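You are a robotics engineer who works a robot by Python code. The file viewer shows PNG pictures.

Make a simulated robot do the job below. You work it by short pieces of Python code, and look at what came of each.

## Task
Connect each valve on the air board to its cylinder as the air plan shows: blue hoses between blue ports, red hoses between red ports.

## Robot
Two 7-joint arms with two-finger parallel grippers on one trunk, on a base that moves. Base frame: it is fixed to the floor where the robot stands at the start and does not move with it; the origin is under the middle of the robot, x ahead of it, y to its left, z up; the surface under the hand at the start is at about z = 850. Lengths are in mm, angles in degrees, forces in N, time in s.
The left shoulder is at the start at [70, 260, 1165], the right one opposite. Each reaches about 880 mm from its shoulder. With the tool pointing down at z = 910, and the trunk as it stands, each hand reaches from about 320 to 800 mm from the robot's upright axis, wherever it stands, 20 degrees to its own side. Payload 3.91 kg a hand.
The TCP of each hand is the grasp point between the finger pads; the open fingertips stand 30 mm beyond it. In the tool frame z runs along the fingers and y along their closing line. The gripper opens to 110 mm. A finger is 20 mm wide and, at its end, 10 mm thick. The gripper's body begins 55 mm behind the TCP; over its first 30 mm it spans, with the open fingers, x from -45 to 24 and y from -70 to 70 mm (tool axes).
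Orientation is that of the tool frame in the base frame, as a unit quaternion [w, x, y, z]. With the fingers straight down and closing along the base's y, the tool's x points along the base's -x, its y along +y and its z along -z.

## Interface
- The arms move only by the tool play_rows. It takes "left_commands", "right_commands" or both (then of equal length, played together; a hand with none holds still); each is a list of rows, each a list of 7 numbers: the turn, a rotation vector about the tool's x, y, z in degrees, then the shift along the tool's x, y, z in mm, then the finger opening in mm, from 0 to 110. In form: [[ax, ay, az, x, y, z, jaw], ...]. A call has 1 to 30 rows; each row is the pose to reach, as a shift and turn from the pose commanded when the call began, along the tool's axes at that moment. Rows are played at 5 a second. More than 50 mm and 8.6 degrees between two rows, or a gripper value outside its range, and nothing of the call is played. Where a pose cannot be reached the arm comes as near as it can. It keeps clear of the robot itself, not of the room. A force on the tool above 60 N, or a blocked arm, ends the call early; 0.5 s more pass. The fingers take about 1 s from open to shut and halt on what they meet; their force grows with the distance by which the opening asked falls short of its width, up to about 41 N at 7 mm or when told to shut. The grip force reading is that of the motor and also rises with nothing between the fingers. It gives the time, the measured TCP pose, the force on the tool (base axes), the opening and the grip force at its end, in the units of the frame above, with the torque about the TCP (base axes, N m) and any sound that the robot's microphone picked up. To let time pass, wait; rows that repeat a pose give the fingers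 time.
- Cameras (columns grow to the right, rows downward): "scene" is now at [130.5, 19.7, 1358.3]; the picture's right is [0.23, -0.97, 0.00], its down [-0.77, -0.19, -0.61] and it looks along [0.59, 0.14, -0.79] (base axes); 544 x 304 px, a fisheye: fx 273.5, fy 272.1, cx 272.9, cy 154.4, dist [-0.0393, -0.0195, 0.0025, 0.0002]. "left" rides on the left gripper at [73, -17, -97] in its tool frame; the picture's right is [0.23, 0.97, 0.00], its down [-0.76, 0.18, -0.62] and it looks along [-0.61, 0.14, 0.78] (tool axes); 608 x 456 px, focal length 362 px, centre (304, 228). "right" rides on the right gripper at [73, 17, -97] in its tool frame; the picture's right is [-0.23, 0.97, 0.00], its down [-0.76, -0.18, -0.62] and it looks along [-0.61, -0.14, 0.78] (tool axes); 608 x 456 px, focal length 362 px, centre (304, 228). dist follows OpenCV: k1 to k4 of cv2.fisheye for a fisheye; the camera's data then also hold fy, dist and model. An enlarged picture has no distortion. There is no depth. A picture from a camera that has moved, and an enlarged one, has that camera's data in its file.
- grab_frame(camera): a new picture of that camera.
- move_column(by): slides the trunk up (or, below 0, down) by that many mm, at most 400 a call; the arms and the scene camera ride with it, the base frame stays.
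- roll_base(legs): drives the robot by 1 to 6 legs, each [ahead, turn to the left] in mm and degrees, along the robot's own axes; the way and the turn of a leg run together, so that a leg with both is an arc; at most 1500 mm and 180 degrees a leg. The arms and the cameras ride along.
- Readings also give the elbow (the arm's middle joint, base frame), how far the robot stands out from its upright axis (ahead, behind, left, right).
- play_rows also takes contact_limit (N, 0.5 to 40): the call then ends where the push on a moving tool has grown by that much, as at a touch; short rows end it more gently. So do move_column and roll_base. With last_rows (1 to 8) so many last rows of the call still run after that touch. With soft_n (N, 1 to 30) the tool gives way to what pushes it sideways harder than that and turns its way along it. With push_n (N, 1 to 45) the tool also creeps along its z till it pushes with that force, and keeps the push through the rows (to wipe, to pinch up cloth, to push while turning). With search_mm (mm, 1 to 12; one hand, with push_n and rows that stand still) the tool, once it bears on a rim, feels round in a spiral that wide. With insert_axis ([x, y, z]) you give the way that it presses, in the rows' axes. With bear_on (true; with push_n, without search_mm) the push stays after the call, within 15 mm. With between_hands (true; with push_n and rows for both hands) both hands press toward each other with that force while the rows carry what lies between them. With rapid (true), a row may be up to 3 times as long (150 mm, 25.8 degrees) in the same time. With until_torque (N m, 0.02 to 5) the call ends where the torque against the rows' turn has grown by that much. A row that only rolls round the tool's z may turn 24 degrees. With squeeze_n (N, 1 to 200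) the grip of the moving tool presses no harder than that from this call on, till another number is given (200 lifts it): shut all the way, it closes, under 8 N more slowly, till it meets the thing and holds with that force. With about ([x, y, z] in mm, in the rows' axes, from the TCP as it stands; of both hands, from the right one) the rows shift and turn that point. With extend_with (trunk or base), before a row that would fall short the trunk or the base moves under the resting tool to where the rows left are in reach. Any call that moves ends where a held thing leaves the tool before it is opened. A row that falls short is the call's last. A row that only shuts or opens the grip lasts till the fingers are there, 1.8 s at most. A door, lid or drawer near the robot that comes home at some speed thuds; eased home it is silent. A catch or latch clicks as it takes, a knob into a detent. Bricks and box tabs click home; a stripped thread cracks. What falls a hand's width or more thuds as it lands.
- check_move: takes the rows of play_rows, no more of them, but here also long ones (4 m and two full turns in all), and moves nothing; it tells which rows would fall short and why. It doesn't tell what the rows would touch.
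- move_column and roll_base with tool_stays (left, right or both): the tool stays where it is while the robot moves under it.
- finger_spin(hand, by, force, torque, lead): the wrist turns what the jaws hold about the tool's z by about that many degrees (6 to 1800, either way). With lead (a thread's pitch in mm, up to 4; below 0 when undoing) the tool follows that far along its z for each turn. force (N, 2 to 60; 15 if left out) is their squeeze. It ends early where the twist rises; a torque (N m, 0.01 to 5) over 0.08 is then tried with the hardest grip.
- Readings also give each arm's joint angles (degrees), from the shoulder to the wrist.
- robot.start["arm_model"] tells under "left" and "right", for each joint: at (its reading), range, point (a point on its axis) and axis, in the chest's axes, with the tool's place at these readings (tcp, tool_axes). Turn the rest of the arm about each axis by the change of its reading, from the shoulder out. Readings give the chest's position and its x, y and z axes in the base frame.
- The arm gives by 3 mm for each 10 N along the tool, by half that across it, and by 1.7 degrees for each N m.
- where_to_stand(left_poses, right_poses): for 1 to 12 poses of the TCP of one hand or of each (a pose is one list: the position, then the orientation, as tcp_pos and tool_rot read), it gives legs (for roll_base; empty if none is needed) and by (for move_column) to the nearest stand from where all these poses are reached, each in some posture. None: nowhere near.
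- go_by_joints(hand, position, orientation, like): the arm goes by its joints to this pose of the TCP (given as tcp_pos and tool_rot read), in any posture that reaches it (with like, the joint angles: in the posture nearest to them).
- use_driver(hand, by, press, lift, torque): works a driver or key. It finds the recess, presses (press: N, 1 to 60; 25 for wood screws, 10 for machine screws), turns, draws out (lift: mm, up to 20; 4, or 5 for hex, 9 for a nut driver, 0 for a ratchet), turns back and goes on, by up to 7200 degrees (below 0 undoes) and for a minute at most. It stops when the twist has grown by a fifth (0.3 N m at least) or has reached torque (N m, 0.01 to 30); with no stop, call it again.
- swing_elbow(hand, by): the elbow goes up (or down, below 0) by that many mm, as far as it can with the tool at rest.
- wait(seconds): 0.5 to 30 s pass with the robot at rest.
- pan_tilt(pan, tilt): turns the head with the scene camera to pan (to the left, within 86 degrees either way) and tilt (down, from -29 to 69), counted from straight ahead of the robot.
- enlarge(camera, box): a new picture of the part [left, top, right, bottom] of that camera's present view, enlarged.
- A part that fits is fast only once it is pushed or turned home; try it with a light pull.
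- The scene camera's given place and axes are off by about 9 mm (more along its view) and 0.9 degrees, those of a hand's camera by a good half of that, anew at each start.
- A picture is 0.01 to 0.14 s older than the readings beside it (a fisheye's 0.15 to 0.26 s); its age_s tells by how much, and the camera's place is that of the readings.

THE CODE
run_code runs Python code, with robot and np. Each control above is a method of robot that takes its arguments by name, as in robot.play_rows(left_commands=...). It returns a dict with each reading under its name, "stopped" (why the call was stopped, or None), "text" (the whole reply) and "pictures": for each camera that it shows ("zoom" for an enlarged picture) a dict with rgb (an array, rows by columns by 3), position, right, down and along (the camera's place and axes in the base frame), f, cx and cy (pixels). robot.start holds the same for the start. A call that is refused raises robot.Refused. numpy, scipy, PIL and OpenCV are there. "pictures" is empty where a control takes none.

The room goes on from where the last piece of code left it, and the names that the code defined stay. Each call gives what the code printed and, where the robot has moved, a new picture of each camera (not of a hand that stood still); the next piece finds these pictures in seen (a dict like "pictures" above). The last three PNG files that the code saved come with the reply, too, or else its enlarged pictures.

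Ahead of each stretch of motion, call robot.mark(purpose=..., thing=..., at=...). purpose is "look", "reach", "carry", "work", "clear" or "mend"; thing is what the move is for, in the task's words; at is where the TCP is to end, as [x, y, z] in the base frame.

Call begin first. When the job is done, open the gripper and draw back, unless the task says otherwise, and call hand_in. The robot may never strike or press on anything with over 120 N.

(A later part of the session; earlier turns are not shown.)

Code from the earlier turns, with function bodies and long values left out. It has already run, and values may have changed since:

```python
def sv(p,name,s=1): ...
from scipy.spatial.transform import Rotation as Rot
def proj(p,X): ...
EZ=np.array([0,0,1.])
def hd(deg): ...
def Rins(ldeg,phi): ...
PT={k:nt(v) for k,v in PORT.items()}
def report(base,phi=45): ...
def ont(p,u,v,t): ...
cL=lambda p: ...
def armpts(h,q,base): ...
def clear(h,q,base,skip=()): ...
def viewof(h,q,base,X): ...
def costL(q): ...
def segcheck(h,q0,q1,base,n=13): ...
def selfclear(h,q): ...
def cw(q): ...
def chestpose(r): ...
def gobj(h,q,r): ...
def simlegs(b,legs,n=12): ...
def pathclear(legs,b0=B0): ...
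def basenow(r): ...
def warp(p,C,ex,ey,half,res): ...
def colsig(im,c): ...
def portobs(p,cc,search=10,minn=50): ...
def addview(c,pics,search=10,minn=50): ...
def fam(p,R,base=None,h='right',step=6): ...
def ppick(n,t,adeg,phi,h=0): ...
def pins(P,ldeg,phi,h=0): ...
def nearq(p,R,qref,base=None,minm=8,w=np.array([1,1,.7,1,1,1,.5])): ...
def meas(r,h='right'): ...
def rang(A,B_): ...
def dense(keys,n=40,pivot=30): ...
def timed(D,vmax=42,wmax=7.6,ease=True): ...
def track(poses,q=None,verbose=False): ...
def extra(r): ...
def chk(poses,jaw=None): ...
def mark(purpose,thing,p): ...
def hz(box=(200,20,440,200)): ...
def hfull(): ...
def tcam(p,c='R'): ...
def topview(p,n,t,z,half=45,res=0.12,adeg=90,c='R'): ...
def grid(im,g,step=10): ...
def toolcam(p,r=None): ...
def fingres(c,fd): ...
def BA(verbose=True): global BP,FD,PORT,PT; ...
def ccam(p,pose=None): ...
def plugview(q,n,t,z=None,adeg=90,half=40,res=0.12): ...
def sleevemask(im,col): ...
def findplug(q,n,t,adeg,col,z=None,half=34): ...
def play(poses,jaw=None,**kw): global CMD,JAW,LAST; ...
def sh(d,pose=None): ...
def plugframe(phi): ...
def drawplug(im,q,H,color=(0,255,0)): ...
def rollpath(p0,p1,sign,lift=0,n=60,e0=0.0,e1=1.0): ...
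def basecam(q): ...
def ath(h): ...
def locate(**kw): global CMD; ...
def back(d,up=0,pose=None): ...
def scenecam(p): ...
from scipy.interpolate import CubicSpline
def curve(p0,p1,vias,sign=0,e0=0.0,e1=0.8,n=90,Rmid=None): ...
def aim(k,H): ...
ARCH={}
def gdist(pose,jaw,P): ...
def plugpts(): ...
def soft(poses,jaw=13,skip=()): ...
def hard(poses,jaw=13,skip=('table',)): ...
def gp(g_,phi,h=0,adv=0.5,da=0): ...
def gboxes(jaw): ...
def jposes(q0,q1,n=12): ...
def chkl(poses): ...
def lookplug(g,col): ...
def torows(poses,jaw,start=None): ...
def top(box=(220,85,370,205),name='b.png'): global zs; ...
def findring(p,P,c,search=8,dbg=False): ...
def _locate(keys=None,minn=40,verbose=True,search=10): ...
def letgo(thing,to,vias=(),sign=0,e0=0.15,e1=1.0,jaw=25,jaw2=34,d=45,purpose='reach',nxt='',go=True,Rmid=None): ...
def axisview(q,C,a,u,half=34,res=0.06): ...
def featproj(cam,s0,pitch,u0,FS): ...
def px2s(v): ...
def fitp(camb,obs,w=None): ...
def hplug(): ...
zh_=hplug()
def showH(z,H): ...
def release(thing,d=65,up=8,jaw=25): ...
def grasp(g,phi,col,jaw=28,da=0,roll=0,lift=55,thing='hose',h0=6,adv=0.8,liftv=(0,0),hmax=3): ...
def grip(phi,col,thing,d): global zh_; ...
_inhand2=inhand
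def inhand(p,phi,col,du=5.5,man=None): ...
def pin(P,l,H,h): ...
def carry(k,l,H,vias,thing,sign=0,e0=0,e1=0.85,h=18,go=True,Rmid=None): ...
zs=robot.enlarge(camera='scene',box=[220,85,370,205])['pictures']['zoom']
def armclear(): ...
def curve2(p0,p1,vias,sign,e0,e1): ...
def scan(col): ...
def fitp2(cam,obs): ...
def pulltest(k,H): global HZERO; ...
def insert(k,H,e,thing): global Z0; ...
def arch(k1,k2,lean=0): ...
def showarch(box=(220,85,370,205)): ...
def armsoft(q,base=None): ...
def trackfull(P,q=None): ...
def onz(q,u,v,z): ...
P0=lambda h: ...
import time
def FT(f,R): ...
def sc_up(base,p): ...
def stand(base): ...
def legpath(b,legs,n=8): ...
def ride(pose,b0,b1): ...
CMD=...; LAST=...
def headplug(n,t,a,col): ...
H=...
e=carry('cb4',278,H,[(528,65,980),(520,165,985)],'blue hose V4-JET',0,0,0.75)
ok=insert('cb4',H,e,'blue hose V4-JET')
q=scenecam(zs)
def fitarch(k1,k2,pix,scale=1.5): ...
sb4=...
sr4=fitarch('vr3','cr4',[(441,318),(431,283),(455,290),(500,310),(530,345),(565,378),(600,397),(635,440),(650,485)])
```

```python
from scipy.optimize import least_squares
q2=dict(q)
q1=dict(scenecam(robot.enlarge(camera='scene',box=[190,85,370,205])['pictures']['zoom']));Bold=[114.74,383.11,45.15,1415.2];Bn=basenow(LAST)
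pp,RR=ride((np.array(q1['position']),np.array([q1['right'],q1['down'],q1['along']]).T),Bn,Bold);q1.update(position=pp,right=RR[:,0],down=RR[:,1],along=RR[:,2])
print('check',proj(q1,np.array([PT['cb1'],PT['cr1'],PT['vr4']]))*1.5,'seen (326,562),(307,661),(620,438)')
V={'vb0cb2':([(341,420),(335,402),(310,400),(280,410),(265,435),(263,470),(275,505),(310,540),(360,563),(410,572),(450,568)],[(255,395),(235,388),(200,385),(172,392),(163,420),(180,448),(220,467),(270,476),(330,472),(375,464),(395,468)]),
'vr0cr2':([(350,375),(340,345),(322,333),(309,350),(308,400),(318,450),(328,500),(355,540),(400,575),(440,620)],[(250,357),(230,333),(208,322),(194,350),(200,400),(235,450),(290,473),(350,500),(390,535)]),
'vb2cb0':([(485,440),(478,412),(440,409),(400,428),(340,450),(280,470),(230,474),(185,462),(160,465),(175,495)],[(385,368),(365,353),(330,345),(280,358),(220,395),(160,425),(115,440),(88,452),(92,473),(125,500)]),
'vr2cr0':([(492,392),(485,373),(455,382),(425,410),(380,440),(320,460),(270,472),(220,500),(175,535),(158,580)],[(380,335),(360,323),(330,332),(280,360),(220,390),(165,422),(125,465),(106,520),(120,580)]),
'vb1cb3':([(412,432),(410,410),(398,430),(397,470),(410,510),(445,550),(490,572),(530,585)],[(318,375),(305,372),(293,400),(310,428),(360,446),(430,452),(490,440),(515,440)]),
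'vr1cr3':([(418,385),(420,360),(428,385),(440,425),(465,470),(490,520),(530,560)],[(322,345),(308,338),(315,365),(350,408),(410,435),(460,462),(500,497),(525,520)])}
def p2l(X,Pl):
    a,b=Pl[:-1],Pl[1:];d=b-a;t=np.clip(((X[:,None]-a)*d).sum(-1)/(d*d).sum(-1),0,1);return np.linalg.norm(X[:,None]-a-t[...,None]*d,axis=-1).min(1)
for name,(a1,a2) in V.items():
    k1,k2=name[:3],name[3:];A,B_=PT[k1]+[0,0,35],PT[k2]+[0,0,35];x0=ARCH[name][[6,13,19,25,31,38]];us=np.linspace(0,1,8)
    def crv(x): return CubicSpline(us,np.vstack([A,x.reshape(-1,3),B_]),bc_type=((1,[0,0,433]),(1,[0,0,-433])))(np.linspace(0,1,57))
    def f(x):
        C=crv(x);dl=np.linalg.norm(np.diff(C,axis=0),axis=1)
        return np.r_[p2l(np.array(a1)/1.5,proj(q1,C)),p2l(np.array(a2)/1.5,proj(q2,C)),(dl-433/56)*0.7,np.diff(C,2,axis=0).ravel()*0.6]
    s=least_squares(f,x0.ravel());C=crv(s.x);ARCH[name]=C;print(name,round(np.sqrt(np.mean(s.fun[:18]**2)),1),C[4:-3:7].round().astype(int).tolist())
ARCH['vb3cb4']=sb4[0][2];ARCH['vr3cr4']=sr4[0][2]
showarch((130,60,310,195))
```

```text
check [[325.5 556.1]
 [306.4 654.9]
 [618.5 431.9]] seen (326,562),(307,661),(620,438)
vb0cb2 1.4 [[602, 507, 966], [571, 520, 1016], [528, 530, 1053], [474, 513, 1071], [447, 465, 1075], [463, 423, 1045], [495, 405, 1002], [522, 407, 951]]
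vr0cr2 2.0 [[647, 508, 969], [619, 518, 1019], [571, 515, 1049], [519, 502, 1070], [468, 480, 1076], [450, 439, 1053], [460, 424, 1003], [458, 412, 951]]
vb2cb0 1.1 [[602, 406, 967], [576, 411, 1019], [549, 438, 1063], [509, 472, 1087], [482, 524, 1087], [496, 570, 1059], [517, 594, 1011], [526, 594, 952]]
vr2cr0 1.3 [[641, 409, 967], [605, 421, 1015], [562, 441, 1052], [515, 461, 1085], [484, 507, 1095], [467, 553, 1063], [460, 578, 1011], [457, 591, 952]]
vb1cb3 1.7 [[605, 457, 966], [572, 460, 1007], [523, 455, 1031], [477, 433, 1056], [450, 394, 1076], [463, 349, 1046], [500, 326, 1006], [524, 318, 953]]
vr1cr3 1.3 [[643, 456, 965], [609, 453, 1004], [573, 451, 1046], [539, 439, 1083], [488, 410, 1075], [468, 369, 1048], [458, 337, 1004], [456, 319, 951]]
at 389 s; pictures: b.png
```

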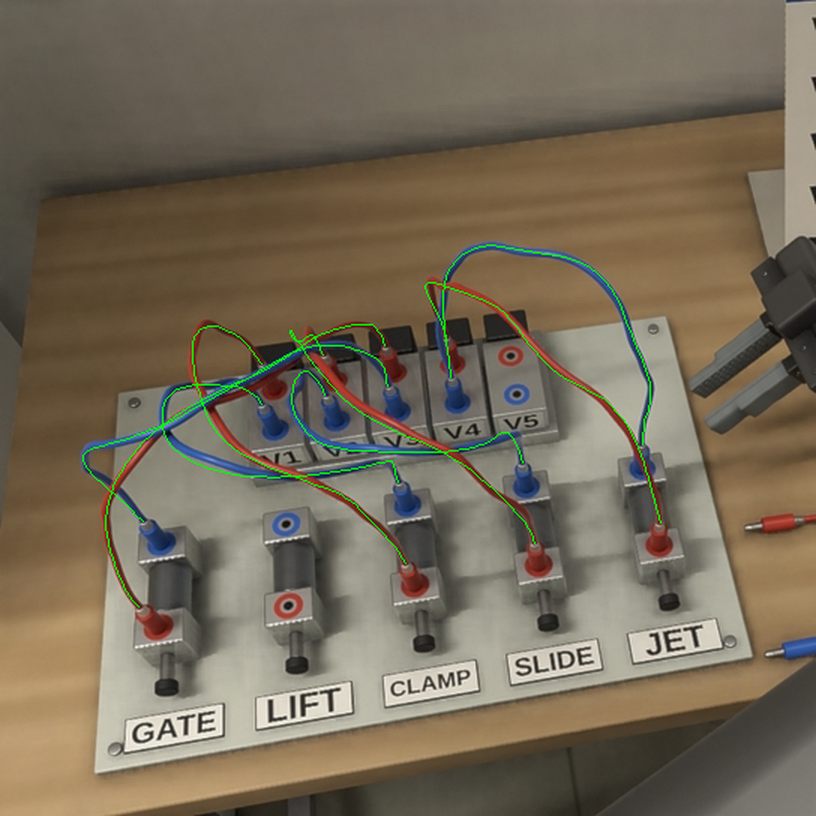

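```python
B=basenow(LAST)
for ph in (45,52,58):
    for k in ('cb1','cr1'):
        for l in (180,190):
            p=pins(PT[k],l,ph);print(ph,k,l,int(sc_up(B,p)),int(sc_up(B,sh([0,0,33],p))),end=' ');soft([p,sh([0,0,33],p)],13)
    hard([pins(PT['cb1'],180,ph)],25,skip=())
    print('  over',[int(sc_up(B,FT(f,Rins(l,ph)))) for f,l in (((560,290,1165),250),((480,400,1150),225),((415,490,1120),215),((415,490,1120),200),((400,503,1020),190),((440,502,965),182))])
    print('  tail',[int(sc_up(B,gp((420,40,h_),ph))) for h_ in (-70,-85,-100,-115)])
for l in (275,290,300):
    for k in ('vb4','vr4'):
        p=pins(PT[k],l,45);print(k,l,int(sc_up(B,p)),end=' ');soft([p,sh([0,0,33],p)],25)
```

```text
45 cb1 180 16 17 arches {'vr0cr2': (-3, 'body', 1), 'vb0cb2': (-6, 'wrist', 1), 'vb1cb3': (21, 'body', 1), 'vr2cr0': (-1, 'body', 1)} plugs (34, 'body', 0)
45 cb1 190 21 22 arches {'vr0cr2': (-13, 'body', 1), 'vb0cb2': (-10, 'wrist', 1), 'vb1cb3': (10, 'body', 1), 'vr2cr0': (11, 'body', 1)} plugs (28, 'body', 0)
45 cr1 180 14 15 arches {} plugs (70, 'fing', 0)
45 cr1 190 18 20 arches {} plugs (64, 'body', 0)
hard (7, 'fing', 'cyl', 0)
  over [21, -50, 0, -99, -50, -50]
  tail [0, 5, 6, 7]
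52 cb1 180 15 17 arches {'vr0cr2': (4, 'body', 1), 'vb0cb2': (9, 'wrist', 1), 'vr2cr0': (4, 'body', 1)} plugs (29, 'body', 0)
52 cb1 190 20 22 arches {'vr0cr2': (-8, 'body', 1), 'vb0cb2': (1, 'wrist', 1), 'vr2cr0': (16, 'body', 1)} plugs (18, 'body', 0)
52 cr1 180 12 -29 arches {} plugs (70, 'fing', 0)
52 cr1 190 17 19 arches {} plugs (64, 'body', 0)
hard (6, 'fing', 'cyl', 0)
  over [21, 6, -50, -99, -50, -50]
  tail [3, 8, 9, 10]
58 cb1 180 14 16 arches {'vr0cr2': (6, 'body', 1), 'vb0cb2': (24, 'wrist', 1), 'vr2cr0': (7, 'body', 1)} plugs (27, 'body', 0)
58 cb1 190 19 21 arches {'vr0cr2': (-7, 'body', 1), 'vb0cb2': (16, 'wrist', 1), 'vr2cr0': (20, 'body', 1)} plugs (11, 'body', 0)
58 cr1 180 10 -30 arches {} plugs (70, 'fing', 0)
58 cr1 190 15 17 arches {} plugs (65, 'body', 0)
hard (6, 'fing', 'cyl', 0)
  over [21, 6, -50, -99, -50, -31]
  tail [9, 11, 12, 14]
vb4 275 52 arches {'vb3cb4': (14, 'body', 1)} plugs (40, 'body', 0)
vr4 275 40 arches {} plugs (42, 'fing', 0)
vb4 290 38 arches {} plugs (38, 'fing', 0)
vr4 290 23 arches {} plugs (38, 'fing', 0)
vb4 300 28 arches {} plugs (35, 'fing', 0)
vr4 300 2 arches {} plugs (35, 'fing', 0)
at 389 s; pictures: none, as the robot has not moved
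```

```python
PH=54
KEY={'Al':[gp((368,132,90),45)],'Bl':[gp((479,122,90),45)],'vb4':[pins(PT['vb4'],282,45,-6)],'vr4':[pins(PT['vr4'],272,45,-6)],
 'tailA':[gp((420,40,h_),PH) for h_ in (-85,-100)],'tailB':[gp((500,30,h_),PH) for h_ in (-100,-110)],
 'o1':[FT((560,290,1165),Rins(l,PH)) for l in (250,270)],'o2':[FT((480,400,1150),Rins(l,PH)) for l in (225,245)],'o3':[FT((415,490,1120),Rins(l,PH)) for l in (210,230)],
 'o4':[FT((405,503,1020),Rins(l,PH)) for l in (190,205)],'o5':[FT((440,502,965),Rins(184,PH))],'cb1':[pins(PT['cb1'],181,PH,-6)],'cr1':[pins(PT['cr1'],188,PH,30)]}
res=[];t0=time.time()
for n_ in (-200,-160,-120,-80):
    for t_ in (180,240,300,360):
        for h_ in (10,20,30,40):
            for z_ in (1250,1330,1414):
                s=stand((n_,t_,h_,z_));res.append((min(s.values()),sum(min(v,25) for v in s.values()),(n_,t_,h_,z_),s))
res.sort(key=lambda a:(-a[0],-a[1]))
for a in res[:14]: print(a[0],a[2],list(a[3].values()))
print(list(KEY),time.time()-t0)
k2=['tailA','tailB','o1','o2','o3','o4','o5','cb1','cr1'];res.sort(key=lambda a:-min(a[3][k] for k in k2))
for a in res[:8]: print(a[2],list(a[3].values()))
```

```text
13 (-120, 240, 40, 1414) [36, 44, 34, 29, 13, 14, 41, 17, 18, 19, 15, 26, 24]
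12 (-120, 180, 40, 1414) [36, 44, 29, 24, 12, 13, 42, 23, 27, 22, 19, 15, 21]
12 (-120, 300, 30, 1414) [32, 39, 21, 12, 13, 14, 48, 20, 18, 23, 17, 23, 26]
11 (-80, 360, 20, 1414) [28, 32, 24, 17, 11, 13, 46, 17, 15, 22, 16, 20, 23]
11 (-80, 240, 30, 1414) [32, 39, 35, 31, 11, 12, 40, 19, 23, 19, 15, 12, 16]
10 (-120, 360, 30, 1414) [32, 38, 22, 13, 14, 15, 49, 17, 10, 22, 15, 32, 24]
9 (-80, 300, 20, 1414) [32, 36, 21, 13, 10, 11, 47, 22, 23, 23, 13, 9, 15]
7 (-160, 180, 40, 1330) [33, 44, 31, 26, 7, 8, 46, 26, 21, 19, 7, 23, 23]
6 (-160, 240, 30, 1330) [38, 40, 18, 6, 8, 8, 46, 29, 24, 22, 17, 19, 23]
6 (-160, 300, 30, 1330) [36, 38, 22, 14, 8, 8, 45, 24, 18, 20, 6, 28, 22]
6 (-120, 180, 30, 1330) [32, 44, 31, 26, 7, 6, 48, 29, 15, 19, 11, 8, 13]
4 (-200, 180, 40, 1250) [30, 47, 24, 19, 4, 4, 41, 33, 17, 15, 9, 27, 19]
4 (-160, 240, 30, 1250) [28, 44, 30, 26, 5, 4, 41, 29, 14, 10, 4, 22, 16]
4 (-160, 360, 20, 1250) [36, 32, 17, 7, 5, 5, 44, 29, 18, 15, 4, 26, 18]
['Al', 'Bl', 'vb4', 'vr4', 'tailA', 'tailB', 'o1', 'o2', 'o3', 'o4', 'o5', 'cb1', 'cr1'] 19.36581015586853
(-200, 360, 30, 1414) [36, 26, -99, -99, 16, 25, 53, 33, 24, 35, 29, 31, 37]
(-200, 300, 40, 1414) [40, 40, -99, -99, 16, 22, 48, 28, 22, 31, 24, 35, 35]
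(-160, 300, 40, 1414) [40, 44, 16, 1, 15, 16, 46, 20, 16, 24, 17, 36, 27]
(-200, 360, 40, 1414) [44, 31, -99, -99, 19, 26, 47, 26, 15, 26, 22, 42, 33]
(-160, 240, 40, 1414) [40, 44, 12, -99, 14, 14, 47, 24, 23, 25, 20, 26, 30]
(-200, 240, 40, 1414) [40, 45, -99, -99, 14, 20, 51, 32, 29, 33, 27, 25, 33]
(-200, 300, 30, 1414) [36, 34, -99, -99, 14, 22, 52, 36, 30, 37, 28, 21, 29]
(-160, 360, 20, 1414) [32, 32, -99, -99, 14, 23, 51, 34, 26, 35, 25, 18, 26]
at 389 s; pictures: none, as the robot has not moved
```

```python
for legs in ([[-82,8]],[[-75,5]],[[-90,10]],[[-70,8]]):
    B2=legpath(B,legs)[-1];print(legs,B2.round(),list(stand(B2).values()))
legs=[[-82,8]];BP=legpath(B,legs);B2=BP[-1];gA=(369,133,90)
fin=gp(gA,45,60);pre=ride(fin,B2,B);print(pre[0]+30*pre[1][:,2])
sw=[ride(pre,B,b) for b in BP];soft(sw,42);hard(sw,42)
P=timed(curve(CMD,pre,[(490,128,950)],-1,0,1.0));print(len(P),chkl(P));soft(P,42);hard(P,42,skip=());trackfull(P)
```

```text
[[-82, 8]] [-109.  258.   33. 1415.] [34, 40, 30, 24, 11, 13, 43, 19, 20, 21, 16, 20, 24]
[[-75, 5]] [-103.  263.   30. 1415.] [32, 40, 27, 21, 10, 12, 44, 20, 22, 22, 17, 16, 21]
[[-90, 10]] [-115.  253.   35. 1415.] [36, 40, 30, 24, 12, 13, 43, 19, 20, 21, 16, 21, 25]
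[[-70, 8]] [ -98.  264.   33. 1415.] [32, 40, 34, 29, 12, 13, 40, 17, 18, 19, 15, 20, 23]
[418.6 108.1 916.6]
arches {} plugs (101, 'fing', 6)
hard (68, 'fing', 'board', 8)
24 every row is in reach
arches {} plugs (62, 'fing', 0)
hard (60, 'fing', 'table', 21)
  margin (21, 22) jump 23 clear (np.float64(59.92881823639823), 'table', 23) soft (137, 0) end q [  47.   78. -115.  109.    8.    6. -136.]
at 389 s; pictures: scene
```

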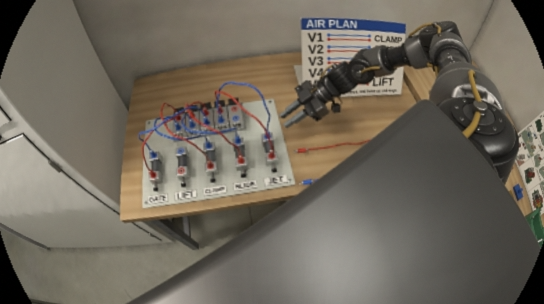

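```python
mark('reach','blue hose for V5',gp(gA,45,0)[0])
r=play(P,42)
if not r['stopped']:
    r=robot.roll_base(legs=legs);LAST=r;CMD=meas(r);B=basenow(r);print(r['stopped'],np.round(B,1),CMD[0]+30*CMD[1][:,2],r['right_joint angles'])
    ps=locate();g_=lookplug(gA,'b');print(stand(B))
```

```text
t 394.6 err [-2.  -2.3 -0.5] 0.25 F [-0.9 -0.2 -1.2] jaw 41.4 0.0 q [53.1, 77.3, -123.0, 109.0, 10.8, 5.9, -135.5]
None [-105.2  258.3   33.1 1414.2] [370.7 132.8 915. ] [53.1, 77.3, -123.0, 108.9, 10.8, 6.0, -135.4]
no rings
plug [370.  133.2  90.7] size 12.62 27.69 fill 0.96
{'Al': 33, 'Bl': 40, 'vb4': 31, 'vr4': 26, 'tailA': 12, 'tailB': 13, 'o1': 42, 'o2': 18, 'o3': 20, 'o4': 20, 'o5': 16, 'cb1': 20, 'cr1': 24}
at 396 s; pictures: scene, right, left, plug.png
```

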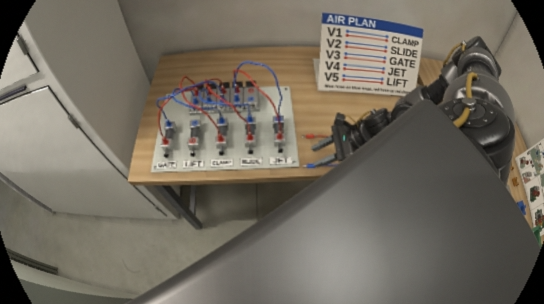

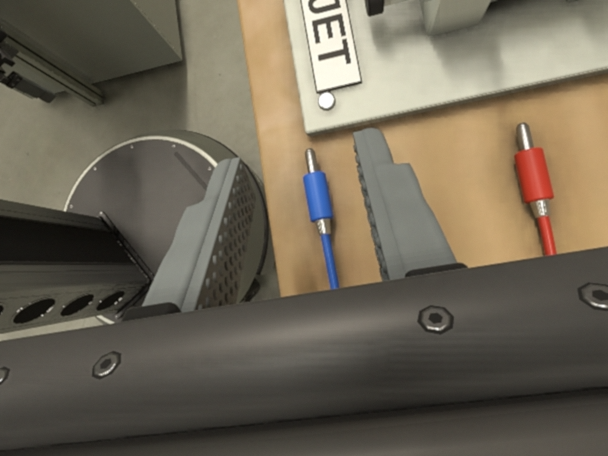

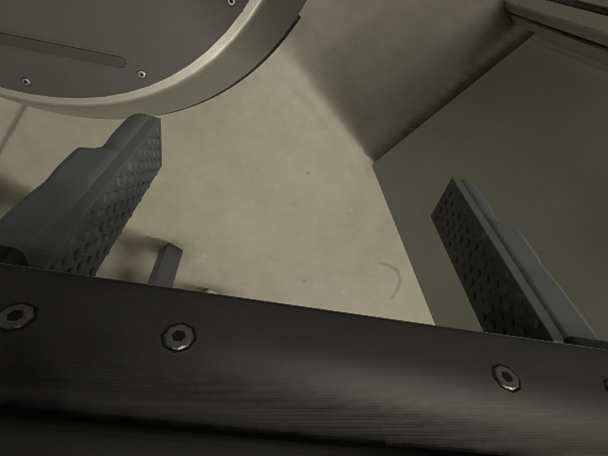

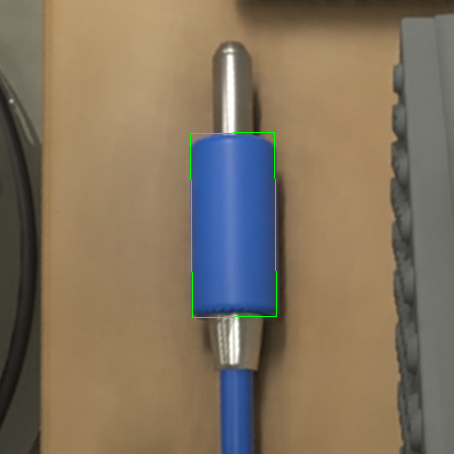

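```python
H=grasp(g_,45,'b',jaw=28,thing='blue hose for V5',liftv=(25,-3),lift=60)
if H is not None:
    for l,vias,e0,e1 in [(283,[(490,125,970),(600,150,985),(635,235,965)],0.25,0.92),(283,[(490,125,970),(600,160,985),(635,240,965)],0.1,0.9)]:
        P=carry('vb4',l,H,vias,'blue hose V5-LIFT',+1,e0,e1,go=False);trackfull(P)
```

```text
t 397.8 err [-1.4  0.3  1.7] 0.2 F [-0.2  0.1  0. ] jaw 27.6 0.1 q [46.4, 70.0, -122.6, 99.0, 16.9, 8.9, -134.4]
TOUCH stopped in row 6 ( short by [ 0.   0.  -6.4]
t 399.4 err [-1.3 -0.6  0.1] 0.19 F [-0.1 -0.1  0.2] jaw 27.5 0.6 q [45.5, 69.2, -122.4, 97.8, 17.6, 9.3, -134.2]
   > stopped in row 6 (right hand): the force on the tool changed by as much as was asked; the commanded pose now lies on the row's line, as far along as the tool got
touch at h 0.5 meas 0.5
t 400.2 err [-1.3 -0.2  0.1] 0.2 F [-0.2 -1.4  1.2] jaw 10.7 41.0 q [45.5, 69.2, -122.4, 97.8, 17.6, 9.2, -134.2]
t 401.4 err [-2.1 -0.7 -1.4] 0.2 F [-0.4  0.8 -0.1] jaw 10.7 41.2 q [53.8, 77.2, -120.1, 105.2, 7.1, 9.9, -134.0]
feat [109, 334, 787, 929] s0,pitch,u0 [-0.99, 0.02, -0.26] res [-0.2, 0.8, -0.6, 0.1, -0.4, 0.0] left edge [-6.52, -6.28] tip dev -0.28
tip y -0.02 width 5.88
28 every row is in reach
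arches {} plugs (46, 'fing', 27)
hard (34, 'cam', 'plan6', 17)
 seated: arches {} plugs (42, 'fing', 0)
  margin (19, 0) jump 18 clear (np.float64(23.54753033590223), 'plan7', 18) soft (64, 27) end q [  73.   43. -122.   56.   -7.   42.   60.]
26 every row is in reach
arches {} plugs (46, 'fing', 25)
hard (36, 'fing', 'valve', 25)
 seated: arches {} plugs (42, 'fing', 0)
  margin (19, 0) jump 17 clear (np.float64(30.56609051003234), 'plan7', 17) soft (64, 25) end q [  70.   44. -113.   55.  -17.   41.   52.]
at 401 s; pictures: scene, right, a.png
```

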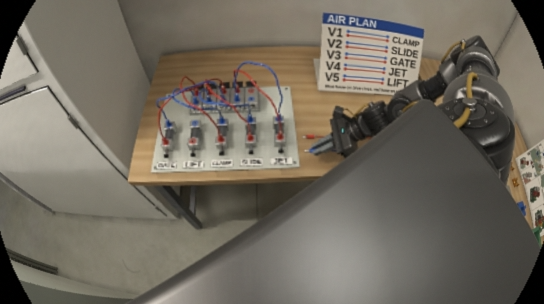

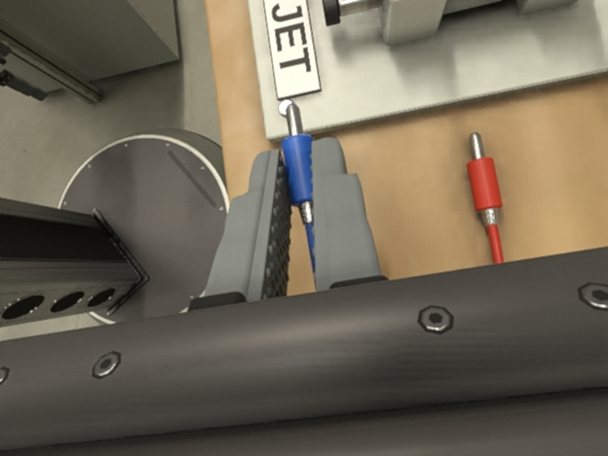

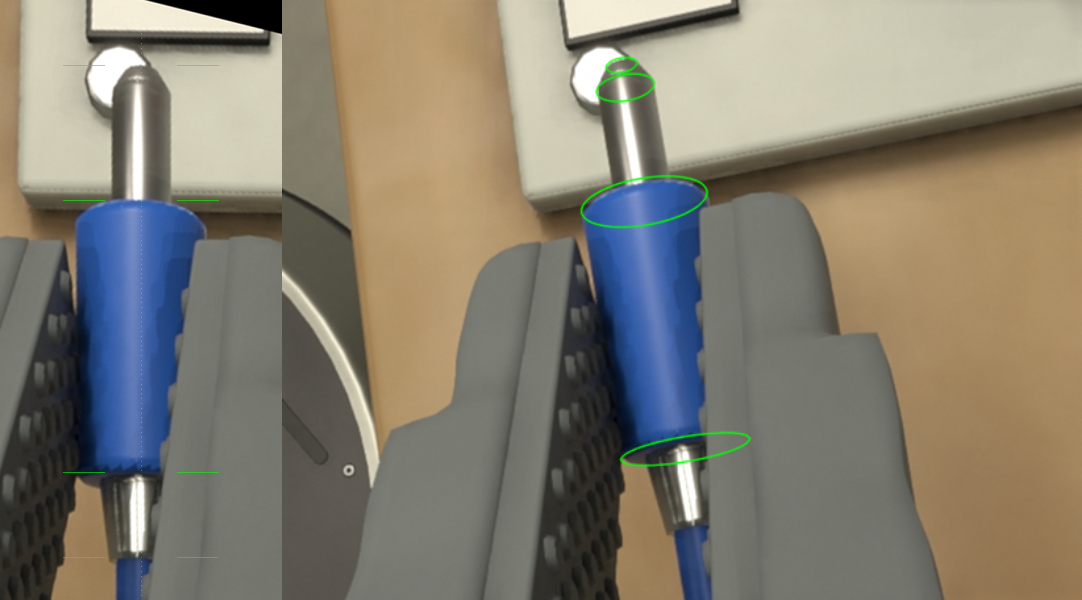

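```python
e=carry('vb4',283,H,[(490,125,970),(598,162,985),(633,240,965)],'blue hose V5-LIFT',+1,0.12,0.9);top((215,50,395,185))
```

```text
26 every row is in reach
arches {} plugs (46, 'fing', 25)
hard (36, 'fing', 'valve', 25)
 seated: arches {} plugs (42, 'fing', 0)
t 407.1 err [-1.9  1.3 -0.4] 0.15 F [-0.6 -0.5  0.6] jaw 10.8 40.8 q [61.1, 40.9, -81.7, 44.5, -49.3, 34.6, 25.0]
rings [('cr1', 72, 10.5), ('cb1', 72, 10.5), ('cb2', 54, 10.5), ('cb3', 57, 10.5), ('vr3', 57, 10.5), ('vb4', 72, 10.5), ('vr4', 72, 10.4)] 
  off [-2.78, 2.03, -0.31, -0.04, 0.01, 0.14] sd [0.08, 0.14, 0.11] cost 1.0
tip - port [-2.8  1.9 17.6] axis [0.0, -0.003, -1.0]
at 407 s; pictures: scene, right, a.png, b.png
```

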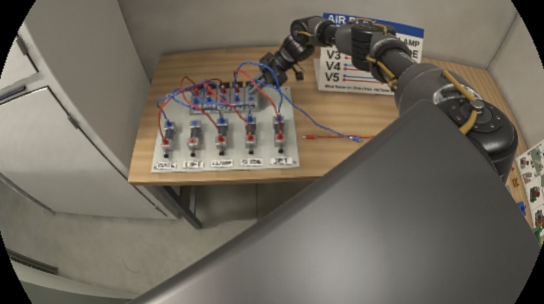

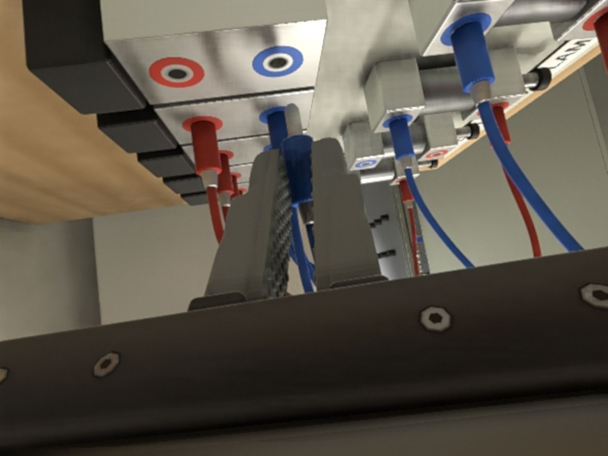

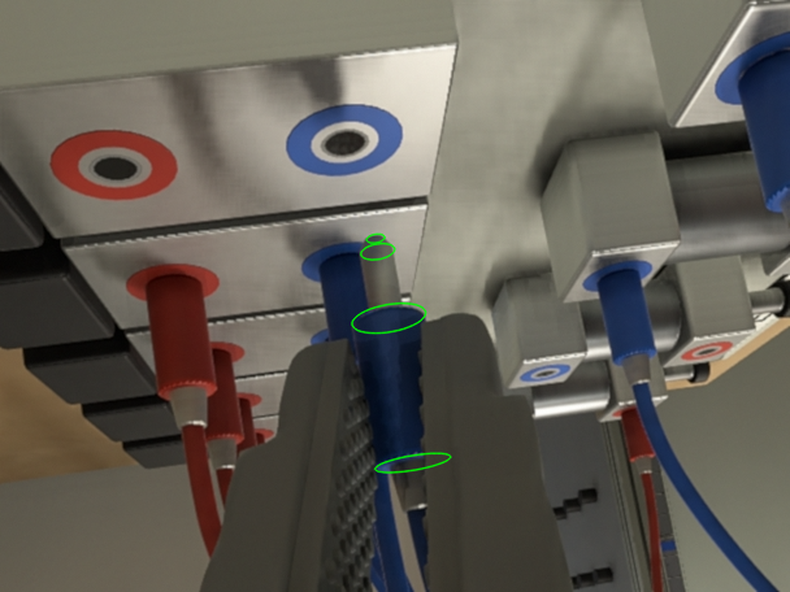

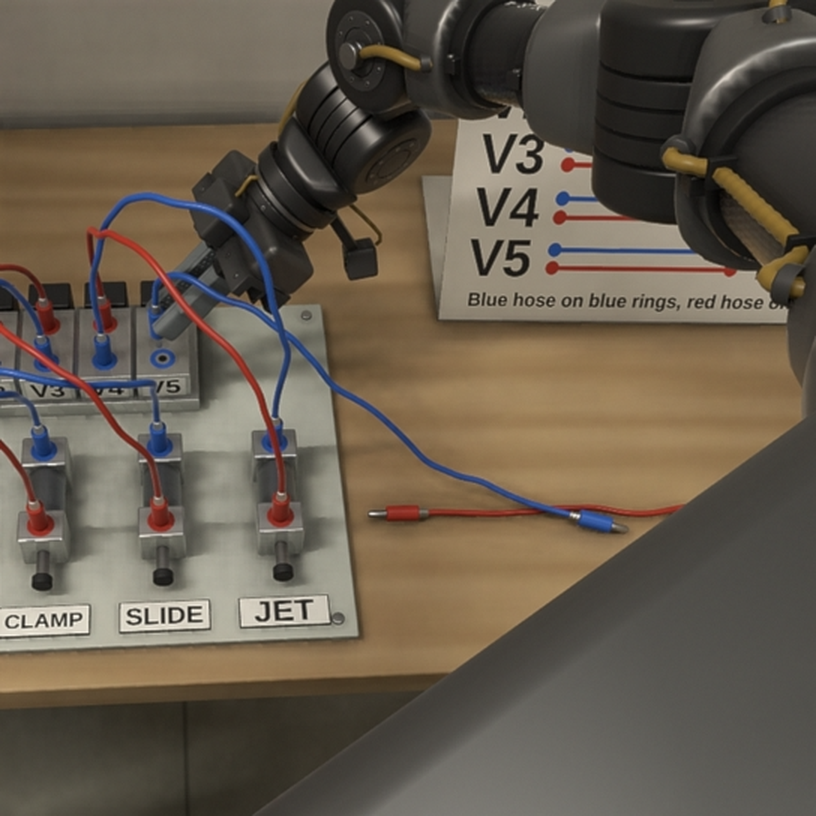

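```python
ok=insert('vb4',H,e,'blue hose V5-LIFT');print(ok)
if ok:
    r=release('blue hose V5-LIFT',up=3);HALF=['vb4'];top((215,50,395,185))
    gh=headplug(468,-28,-108,'b')
```

```text
t 408.1 err [-1.8  0.5  1.5] 0.16 F [-1.5 -0.6  0.5] jaw 10.8 41.0 q [61.2, 38.4, -84.5, 38.7, -48.3, 38.3, 23.4]
at mouth [ 1.3 -0.3  4.8]
t 410.3 err [-1.9  1.3  1.3] 0.1 F [0.7 0.1 3.4] jaw 10.8 40.9 q [60.7, 37.0, -85.8, 35.8, -47.1, 40.1, 22.8]
t 412.2 err [-1.2 -1.4  5.8] 0.66 F [-0.  -0.2 10.7] jaw 10.8 41.2 q [60.4, 34.6, -88.7, 30.7, -45.1, 44.1, 22.6]
   > heard: snap
depth -15.23795328157712
t 412.9 err [-1.2 -1.   0.3] 0.2 F [-0.5  0.1  3. ] jaw 10.8 40.9 q [60.4, 35.2, -87.8, 32.2, -45.8, 42.5, 22.6]
t 413.4 err [-1.2 -1.  -1.3] 0.2 F [-0.1  2.9 -1.5] jaw 10.8 41.0 q [60.3, 35.5, -87.3, 32.9, -46.1, 41.9, 22.5]
t 413.9 err [-1.2 -0.9 -2.2] 0.23 F [ 0.   3.  -4.4] jaw 10.8 40.9 q [60.3, 35.6, -87.1, 33.2, -46.2, 41.6, 22.6]
pull -4.4 tip - port [ -0.   -0.1 -15.2]
True
t 414.9 err [-1.8 -1.8  1.2] 0.23 F [ 0.3 -0.3 -0.3] jaw 23.8 0.1 q [60.4, 35.4, -87.6, 32.5, -46.0, 42.2, 22.6]
t 416.2 err [-1.5 -1.9  0.2] 0.25 F [ 0.2  0.7 -0.1] jaw 24.6 0.0 q [62.9, 44.9, -83.8, 43.2, -52.0, 39.1, 21.6]
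plug [ 456.9  -31.3 -104.3] size 15.38 28.52 fill 0.92
at 416 s; pictures: scene, right, a.png, b.png, plug.png
```

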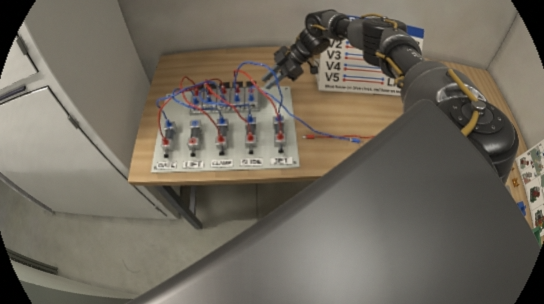

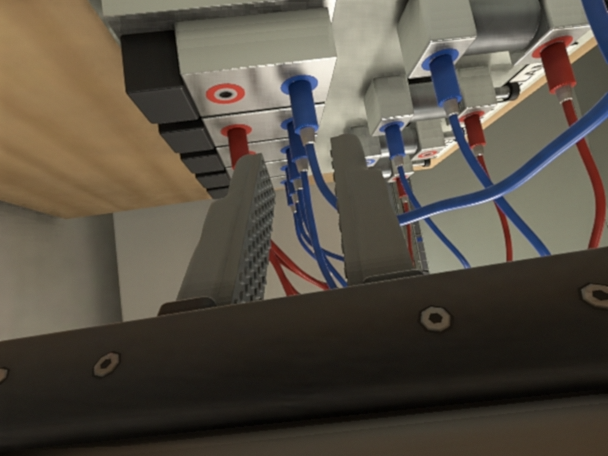

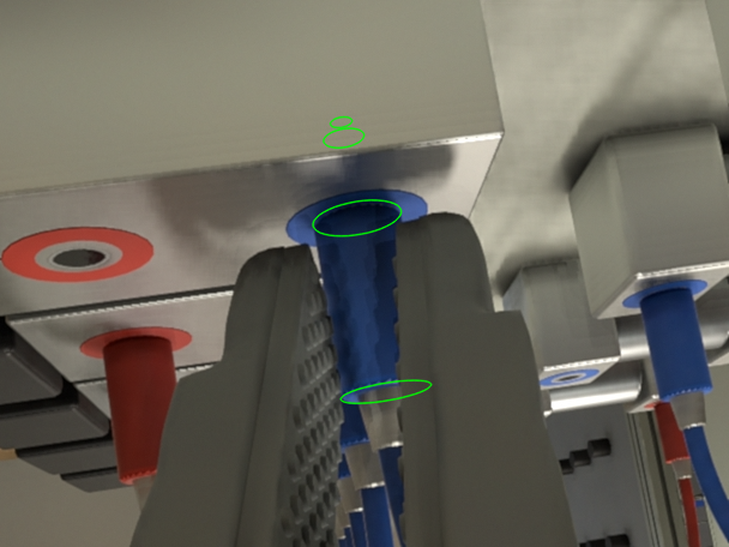

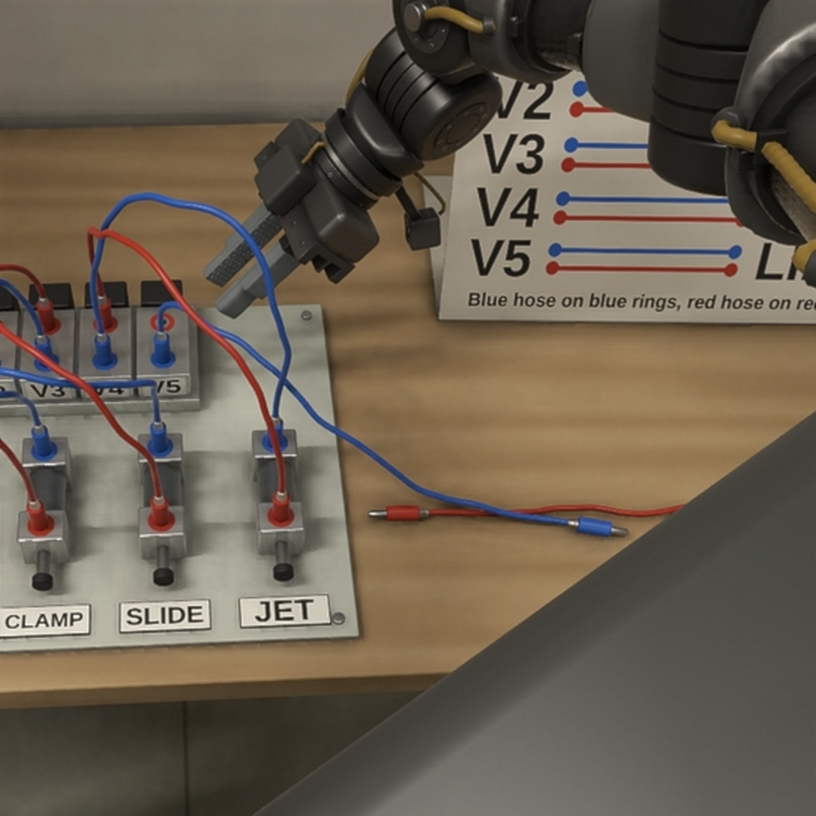

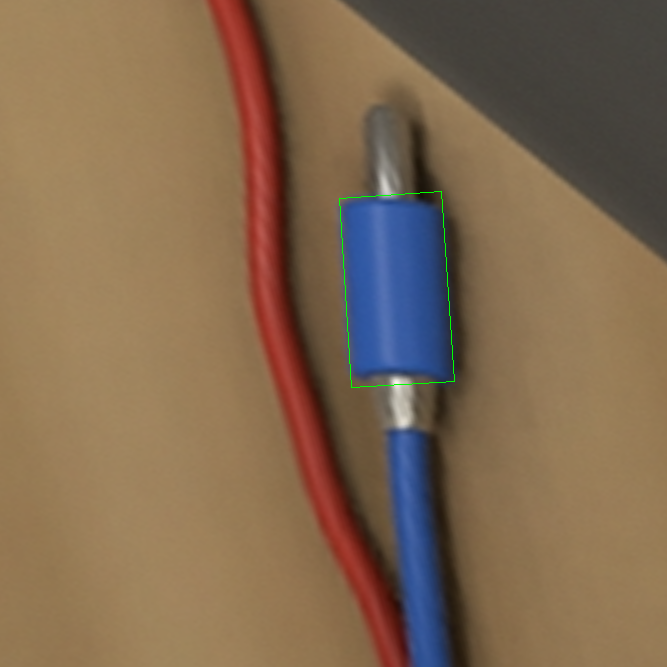

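```python
PH=56
side=hd(gh[2]+90);gq=(gh[0]-5*side[0],gh[1]-5*side[1],gh[2])
tg=gp(gq,PH,36);P=timed(curve(CMD,tg,[(610,160,985),(510,40,950)],0,0.15,0.97));Q=P+[gp(gq,PH,-2)];c=chkl(Q);print(len(P),c);soft(P,46);hard(P,46);trackfull(Q)
if c.startswith('every'):
    mark('reach','blue hose from V5, free plug',gp(gq,PH,0)[0]);r=play(P,50);g_=lookplug(gh,'b')
```

```text
14 every row is in reach
arches {} plugs (68, 'fing', 0)
hard (75, 'fing', 'valve', 0)
  margin (8, 9) jump 8 clear (np.float64(-2.1829463516274927), 'table', 14) soft (66, 14) end q [  70.   45. -131.   80.  -67.   -8.   89.]
t 419.6 err [-1.3 -0.9  0.8] 0.41 F [-0.7 -0.6 -0.3] jaw 49.6 0.1 q [71.5, 49.4, -124.2, 85.3, -75.7, -10.9, 89.1]
plug [ 458.4  -33.  -104.3] size 12.6 26.7 fill 0.99
at 420 s; pictures: scene, right, plug.png
```

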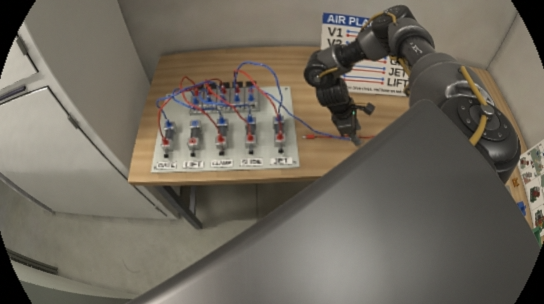

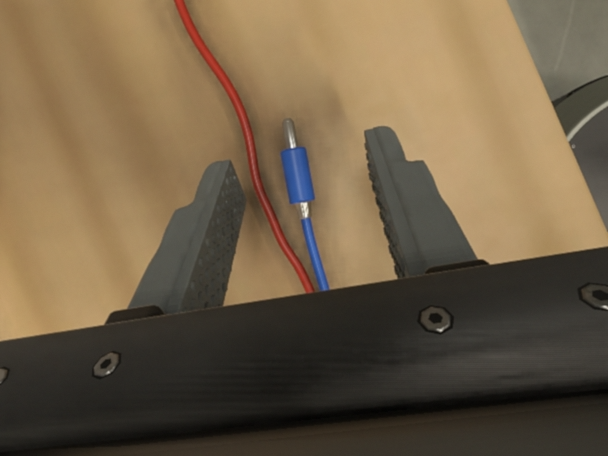

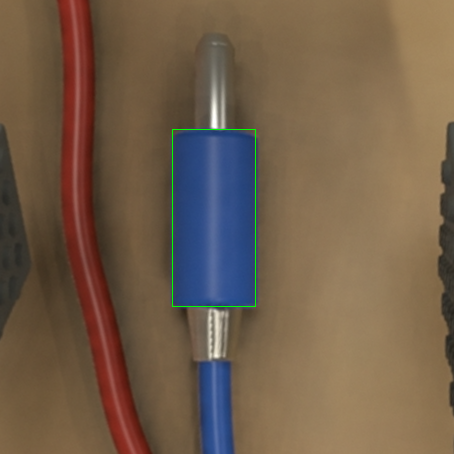

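```python
side=hd(g_[2]+90);g2=(g_[0]-6*side[0],g_[1]-6*side[1],g_[2]);P0=lambda h:gp(g2,PH,h,adv=-0.3)
r=play([P0(22),P0(11),P0(7.5),P0(7),P0(6.5),P0(6)],[34,31,31,27,23,20])
sv(hz((220,80,380,240)),'c.png',1.0)
r=play([P0(h) for h in np.r_[4,np.arange(2.5,-7.1,-1.2)]],contact_limit=2.5)
ht=CMD[0][2]-P0(0)[0][2];print('touch',ht);H=None
if r['stopped'] and ht<2.5: H=grip(PH,'b','blue hose from V5, free plug',[15,15,55])
```

```text
t 421.3 err [-0.8 -1.1 -0.4] 0.21 F [0.1 0.4 0.7] jaw 19.6 0.1 q [67.5, 47.2, -124.1, 79.3, -72.0, -10.5, 86.4]
TOUCH stopped in row 6 ( short by [ 0.  -0.  -6.2]
t 423.0 err [-1.6 -1.  -0. ] 0.21 F [-0.4 -0.5  0.5] jaw 19.6 0.1 q [66.7, 46.6, -124.0, 78.1, -71.4, -10.4, 85.9]
   > stopped in row 6 (right hand): the force on the tool changed by as much as was asked; the commanded pose now lies on the row's line, as far along as the tool got
touch 0.34000000000003183
t 423.6 err [-3.  -1.8  0.4] 0.21 F [ 0.2  0.  -0.9] jaw 10.8 41.2 q [66.7, 46.7, -124.0, 78.3, -71.4, -10.5, 86.1]
t 424.6 err [-1.4  0.6  2.7] 0.21 F [-0.2  0.4  0. ] jaw 10.8 41.0 q [73.9, 49.1, -121.9, 84.6, -79.5, -9.4, 88.0]
feat [91, 331, 779, 918] s0,pitch,u0 [0.2, 0.16, 0.13] res [-0.2, 0.3, -0.9, 0.8, 0.2, 0.1] left edge [-6.22, -6.1] tip dev 0.06
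tip y -0.98 width 6.24
at 425 s; pictures: scene, right, c.png, a.png
```

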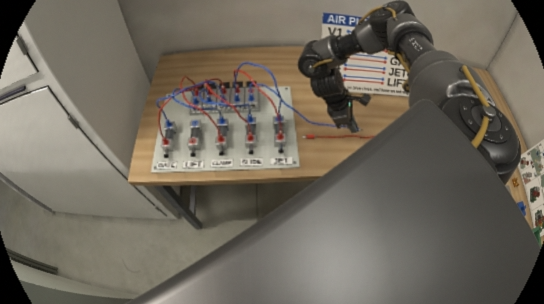

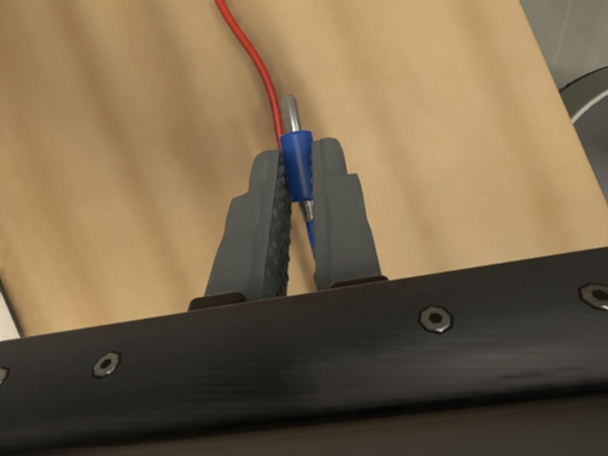

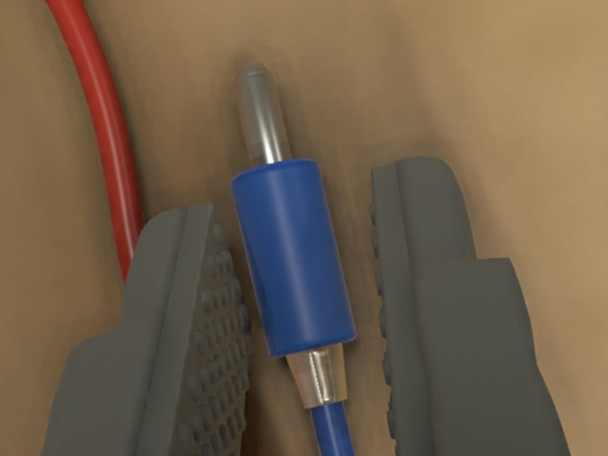

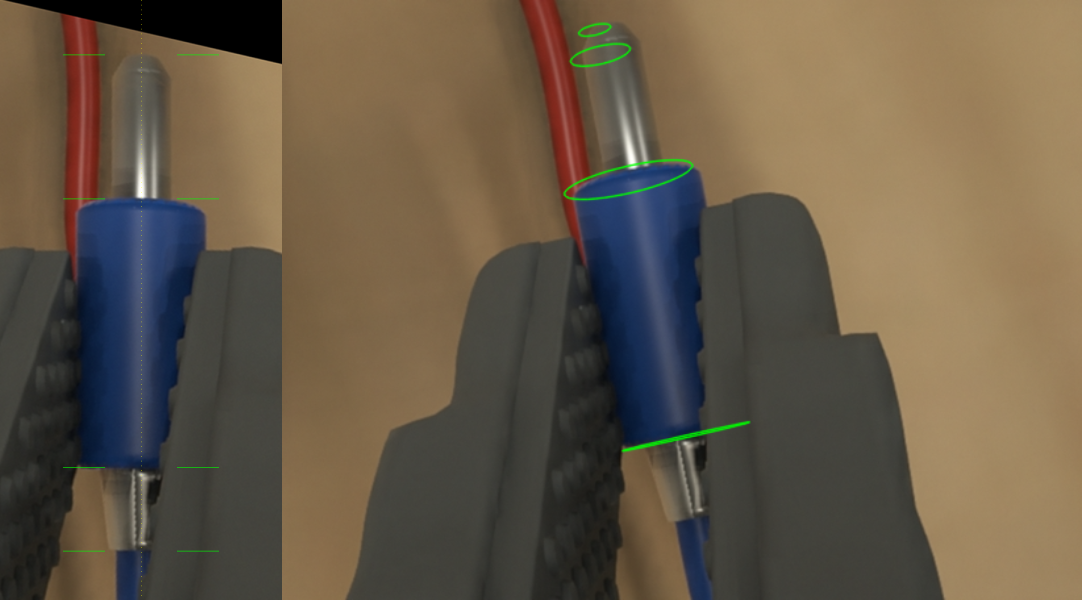

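```python
H=_inhand2(zh_,PH,'b',5.5,None);print(H['tip'],H['phi'],CMD[0]+30*CMD[1][:,2])
def path(p0,keys,n=120):
    """keys: (fingertip, R); spline for the fingertip, smooth rotation spline through the key orientations"""
    from scipy.spatial.transform import RotationSpline
    F=np.array([p0[0]+30*p0[1][:,2]]+[np.array(k[0],float) for k in keys]);Rs=[p0[1]]+[k[1] for k in keys]
    u=np.r_[0,np.cumsum(np.linalg.norm(np.diff(F,axis=0),axis=1)**0.7)];u/=u[-1];s=np.linspace(0,1,n)
    return [(f-30*R[:,2],R) for f,R in zip(CubicSpline(u,F,bc_type='natural')(s),RotationSpline(u,Rot.from_matrix(Rs))(s).as_matrix())]
def Rl(l,tilt): return Rins(l,tilt)
top1=[((520,70,1020),Rl(262,5)),((560,190,1130),Rl(265,45)),((550,300,1165),Rl(255,PH)),((480,400,1152),Rl(235,PH)),((418,488,1120),Rl(215,PH))]
P1=timed(path(CMD,top1));tgt=pin(PT['cb1'],181,H,18);ft=tgt[0]+30*tgt[1][:,2]
low=[((405,503,1030),Rl(196,PH)),((445,503,962),Rl(183,PH)),(ft,tgt[1])]
P2=timed(path(P1[-1],low),vmax=25)
print(len(P1),len(P2),chkl(P1),chkl(P1+P2+[sh([0,0,-38],tgt)]));soft(P1);soft(P2);hard(P1+P2);trackfull(P1+P2)
print([int(np.linalg.norm(p+R@(H['face']-35*H['a'])-PT['vb4']-[0,0,35])) for p,R in P1+P2])
```

```text
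feat [91, 331, 779, 918] s0,pitch,u0 [0.2, 0.16, 0.13] res [-0.2, 0.3, -0.9, 0.8, 0.2, 0.1] left edge [-6.22, -6.1] tip dev 0.06
[23.4  0.  45.8] 55.844777946616595 [467.7 -16.2 910.4]
21 12 right hand would fall short: row 19, 20, 21 (row 19: joint 5, 7 at its end (1 is at the shoulder); short by 7.0 mm and 1.0 degrees; another posture of the arm reaches the right hand would fall short: row 17, 18, 19, 20, 21, 22, 23, 24, 25, 26, 27 (row 17: joint 5, 7 at its end (1 is at the shoulder); short by 7.0 mm and 1.0 degrees; anothe
arches {} plugs (151, 'wrist', 0)
arches {'vr0cr2': (4, 'body', 11), 'vb0cb2': (19, 'wrist', 11), 'vr2cr0': (8, 'body', 11)} plugs (47, 'body', 11)
hard (37, 'fing', 'cyl', 32)
  margin (9, 1) jump 101 clear (np.float64(37.08163768192776), 'cyl', 32) soft (32, 32) end q [ 52.  10. -90.  70.  -3. -86. 112.]
[327, 308, 292, 279, 267, 259, 253, 250, 248, 248, 250, 252, 254, 258, 263, 272, 282, 295, 311, 324, 331, 327, 321, 314, 306, 295, 281, 266, 250, 234, 220, 211, 207]
at 425 s; pictures: scene
```

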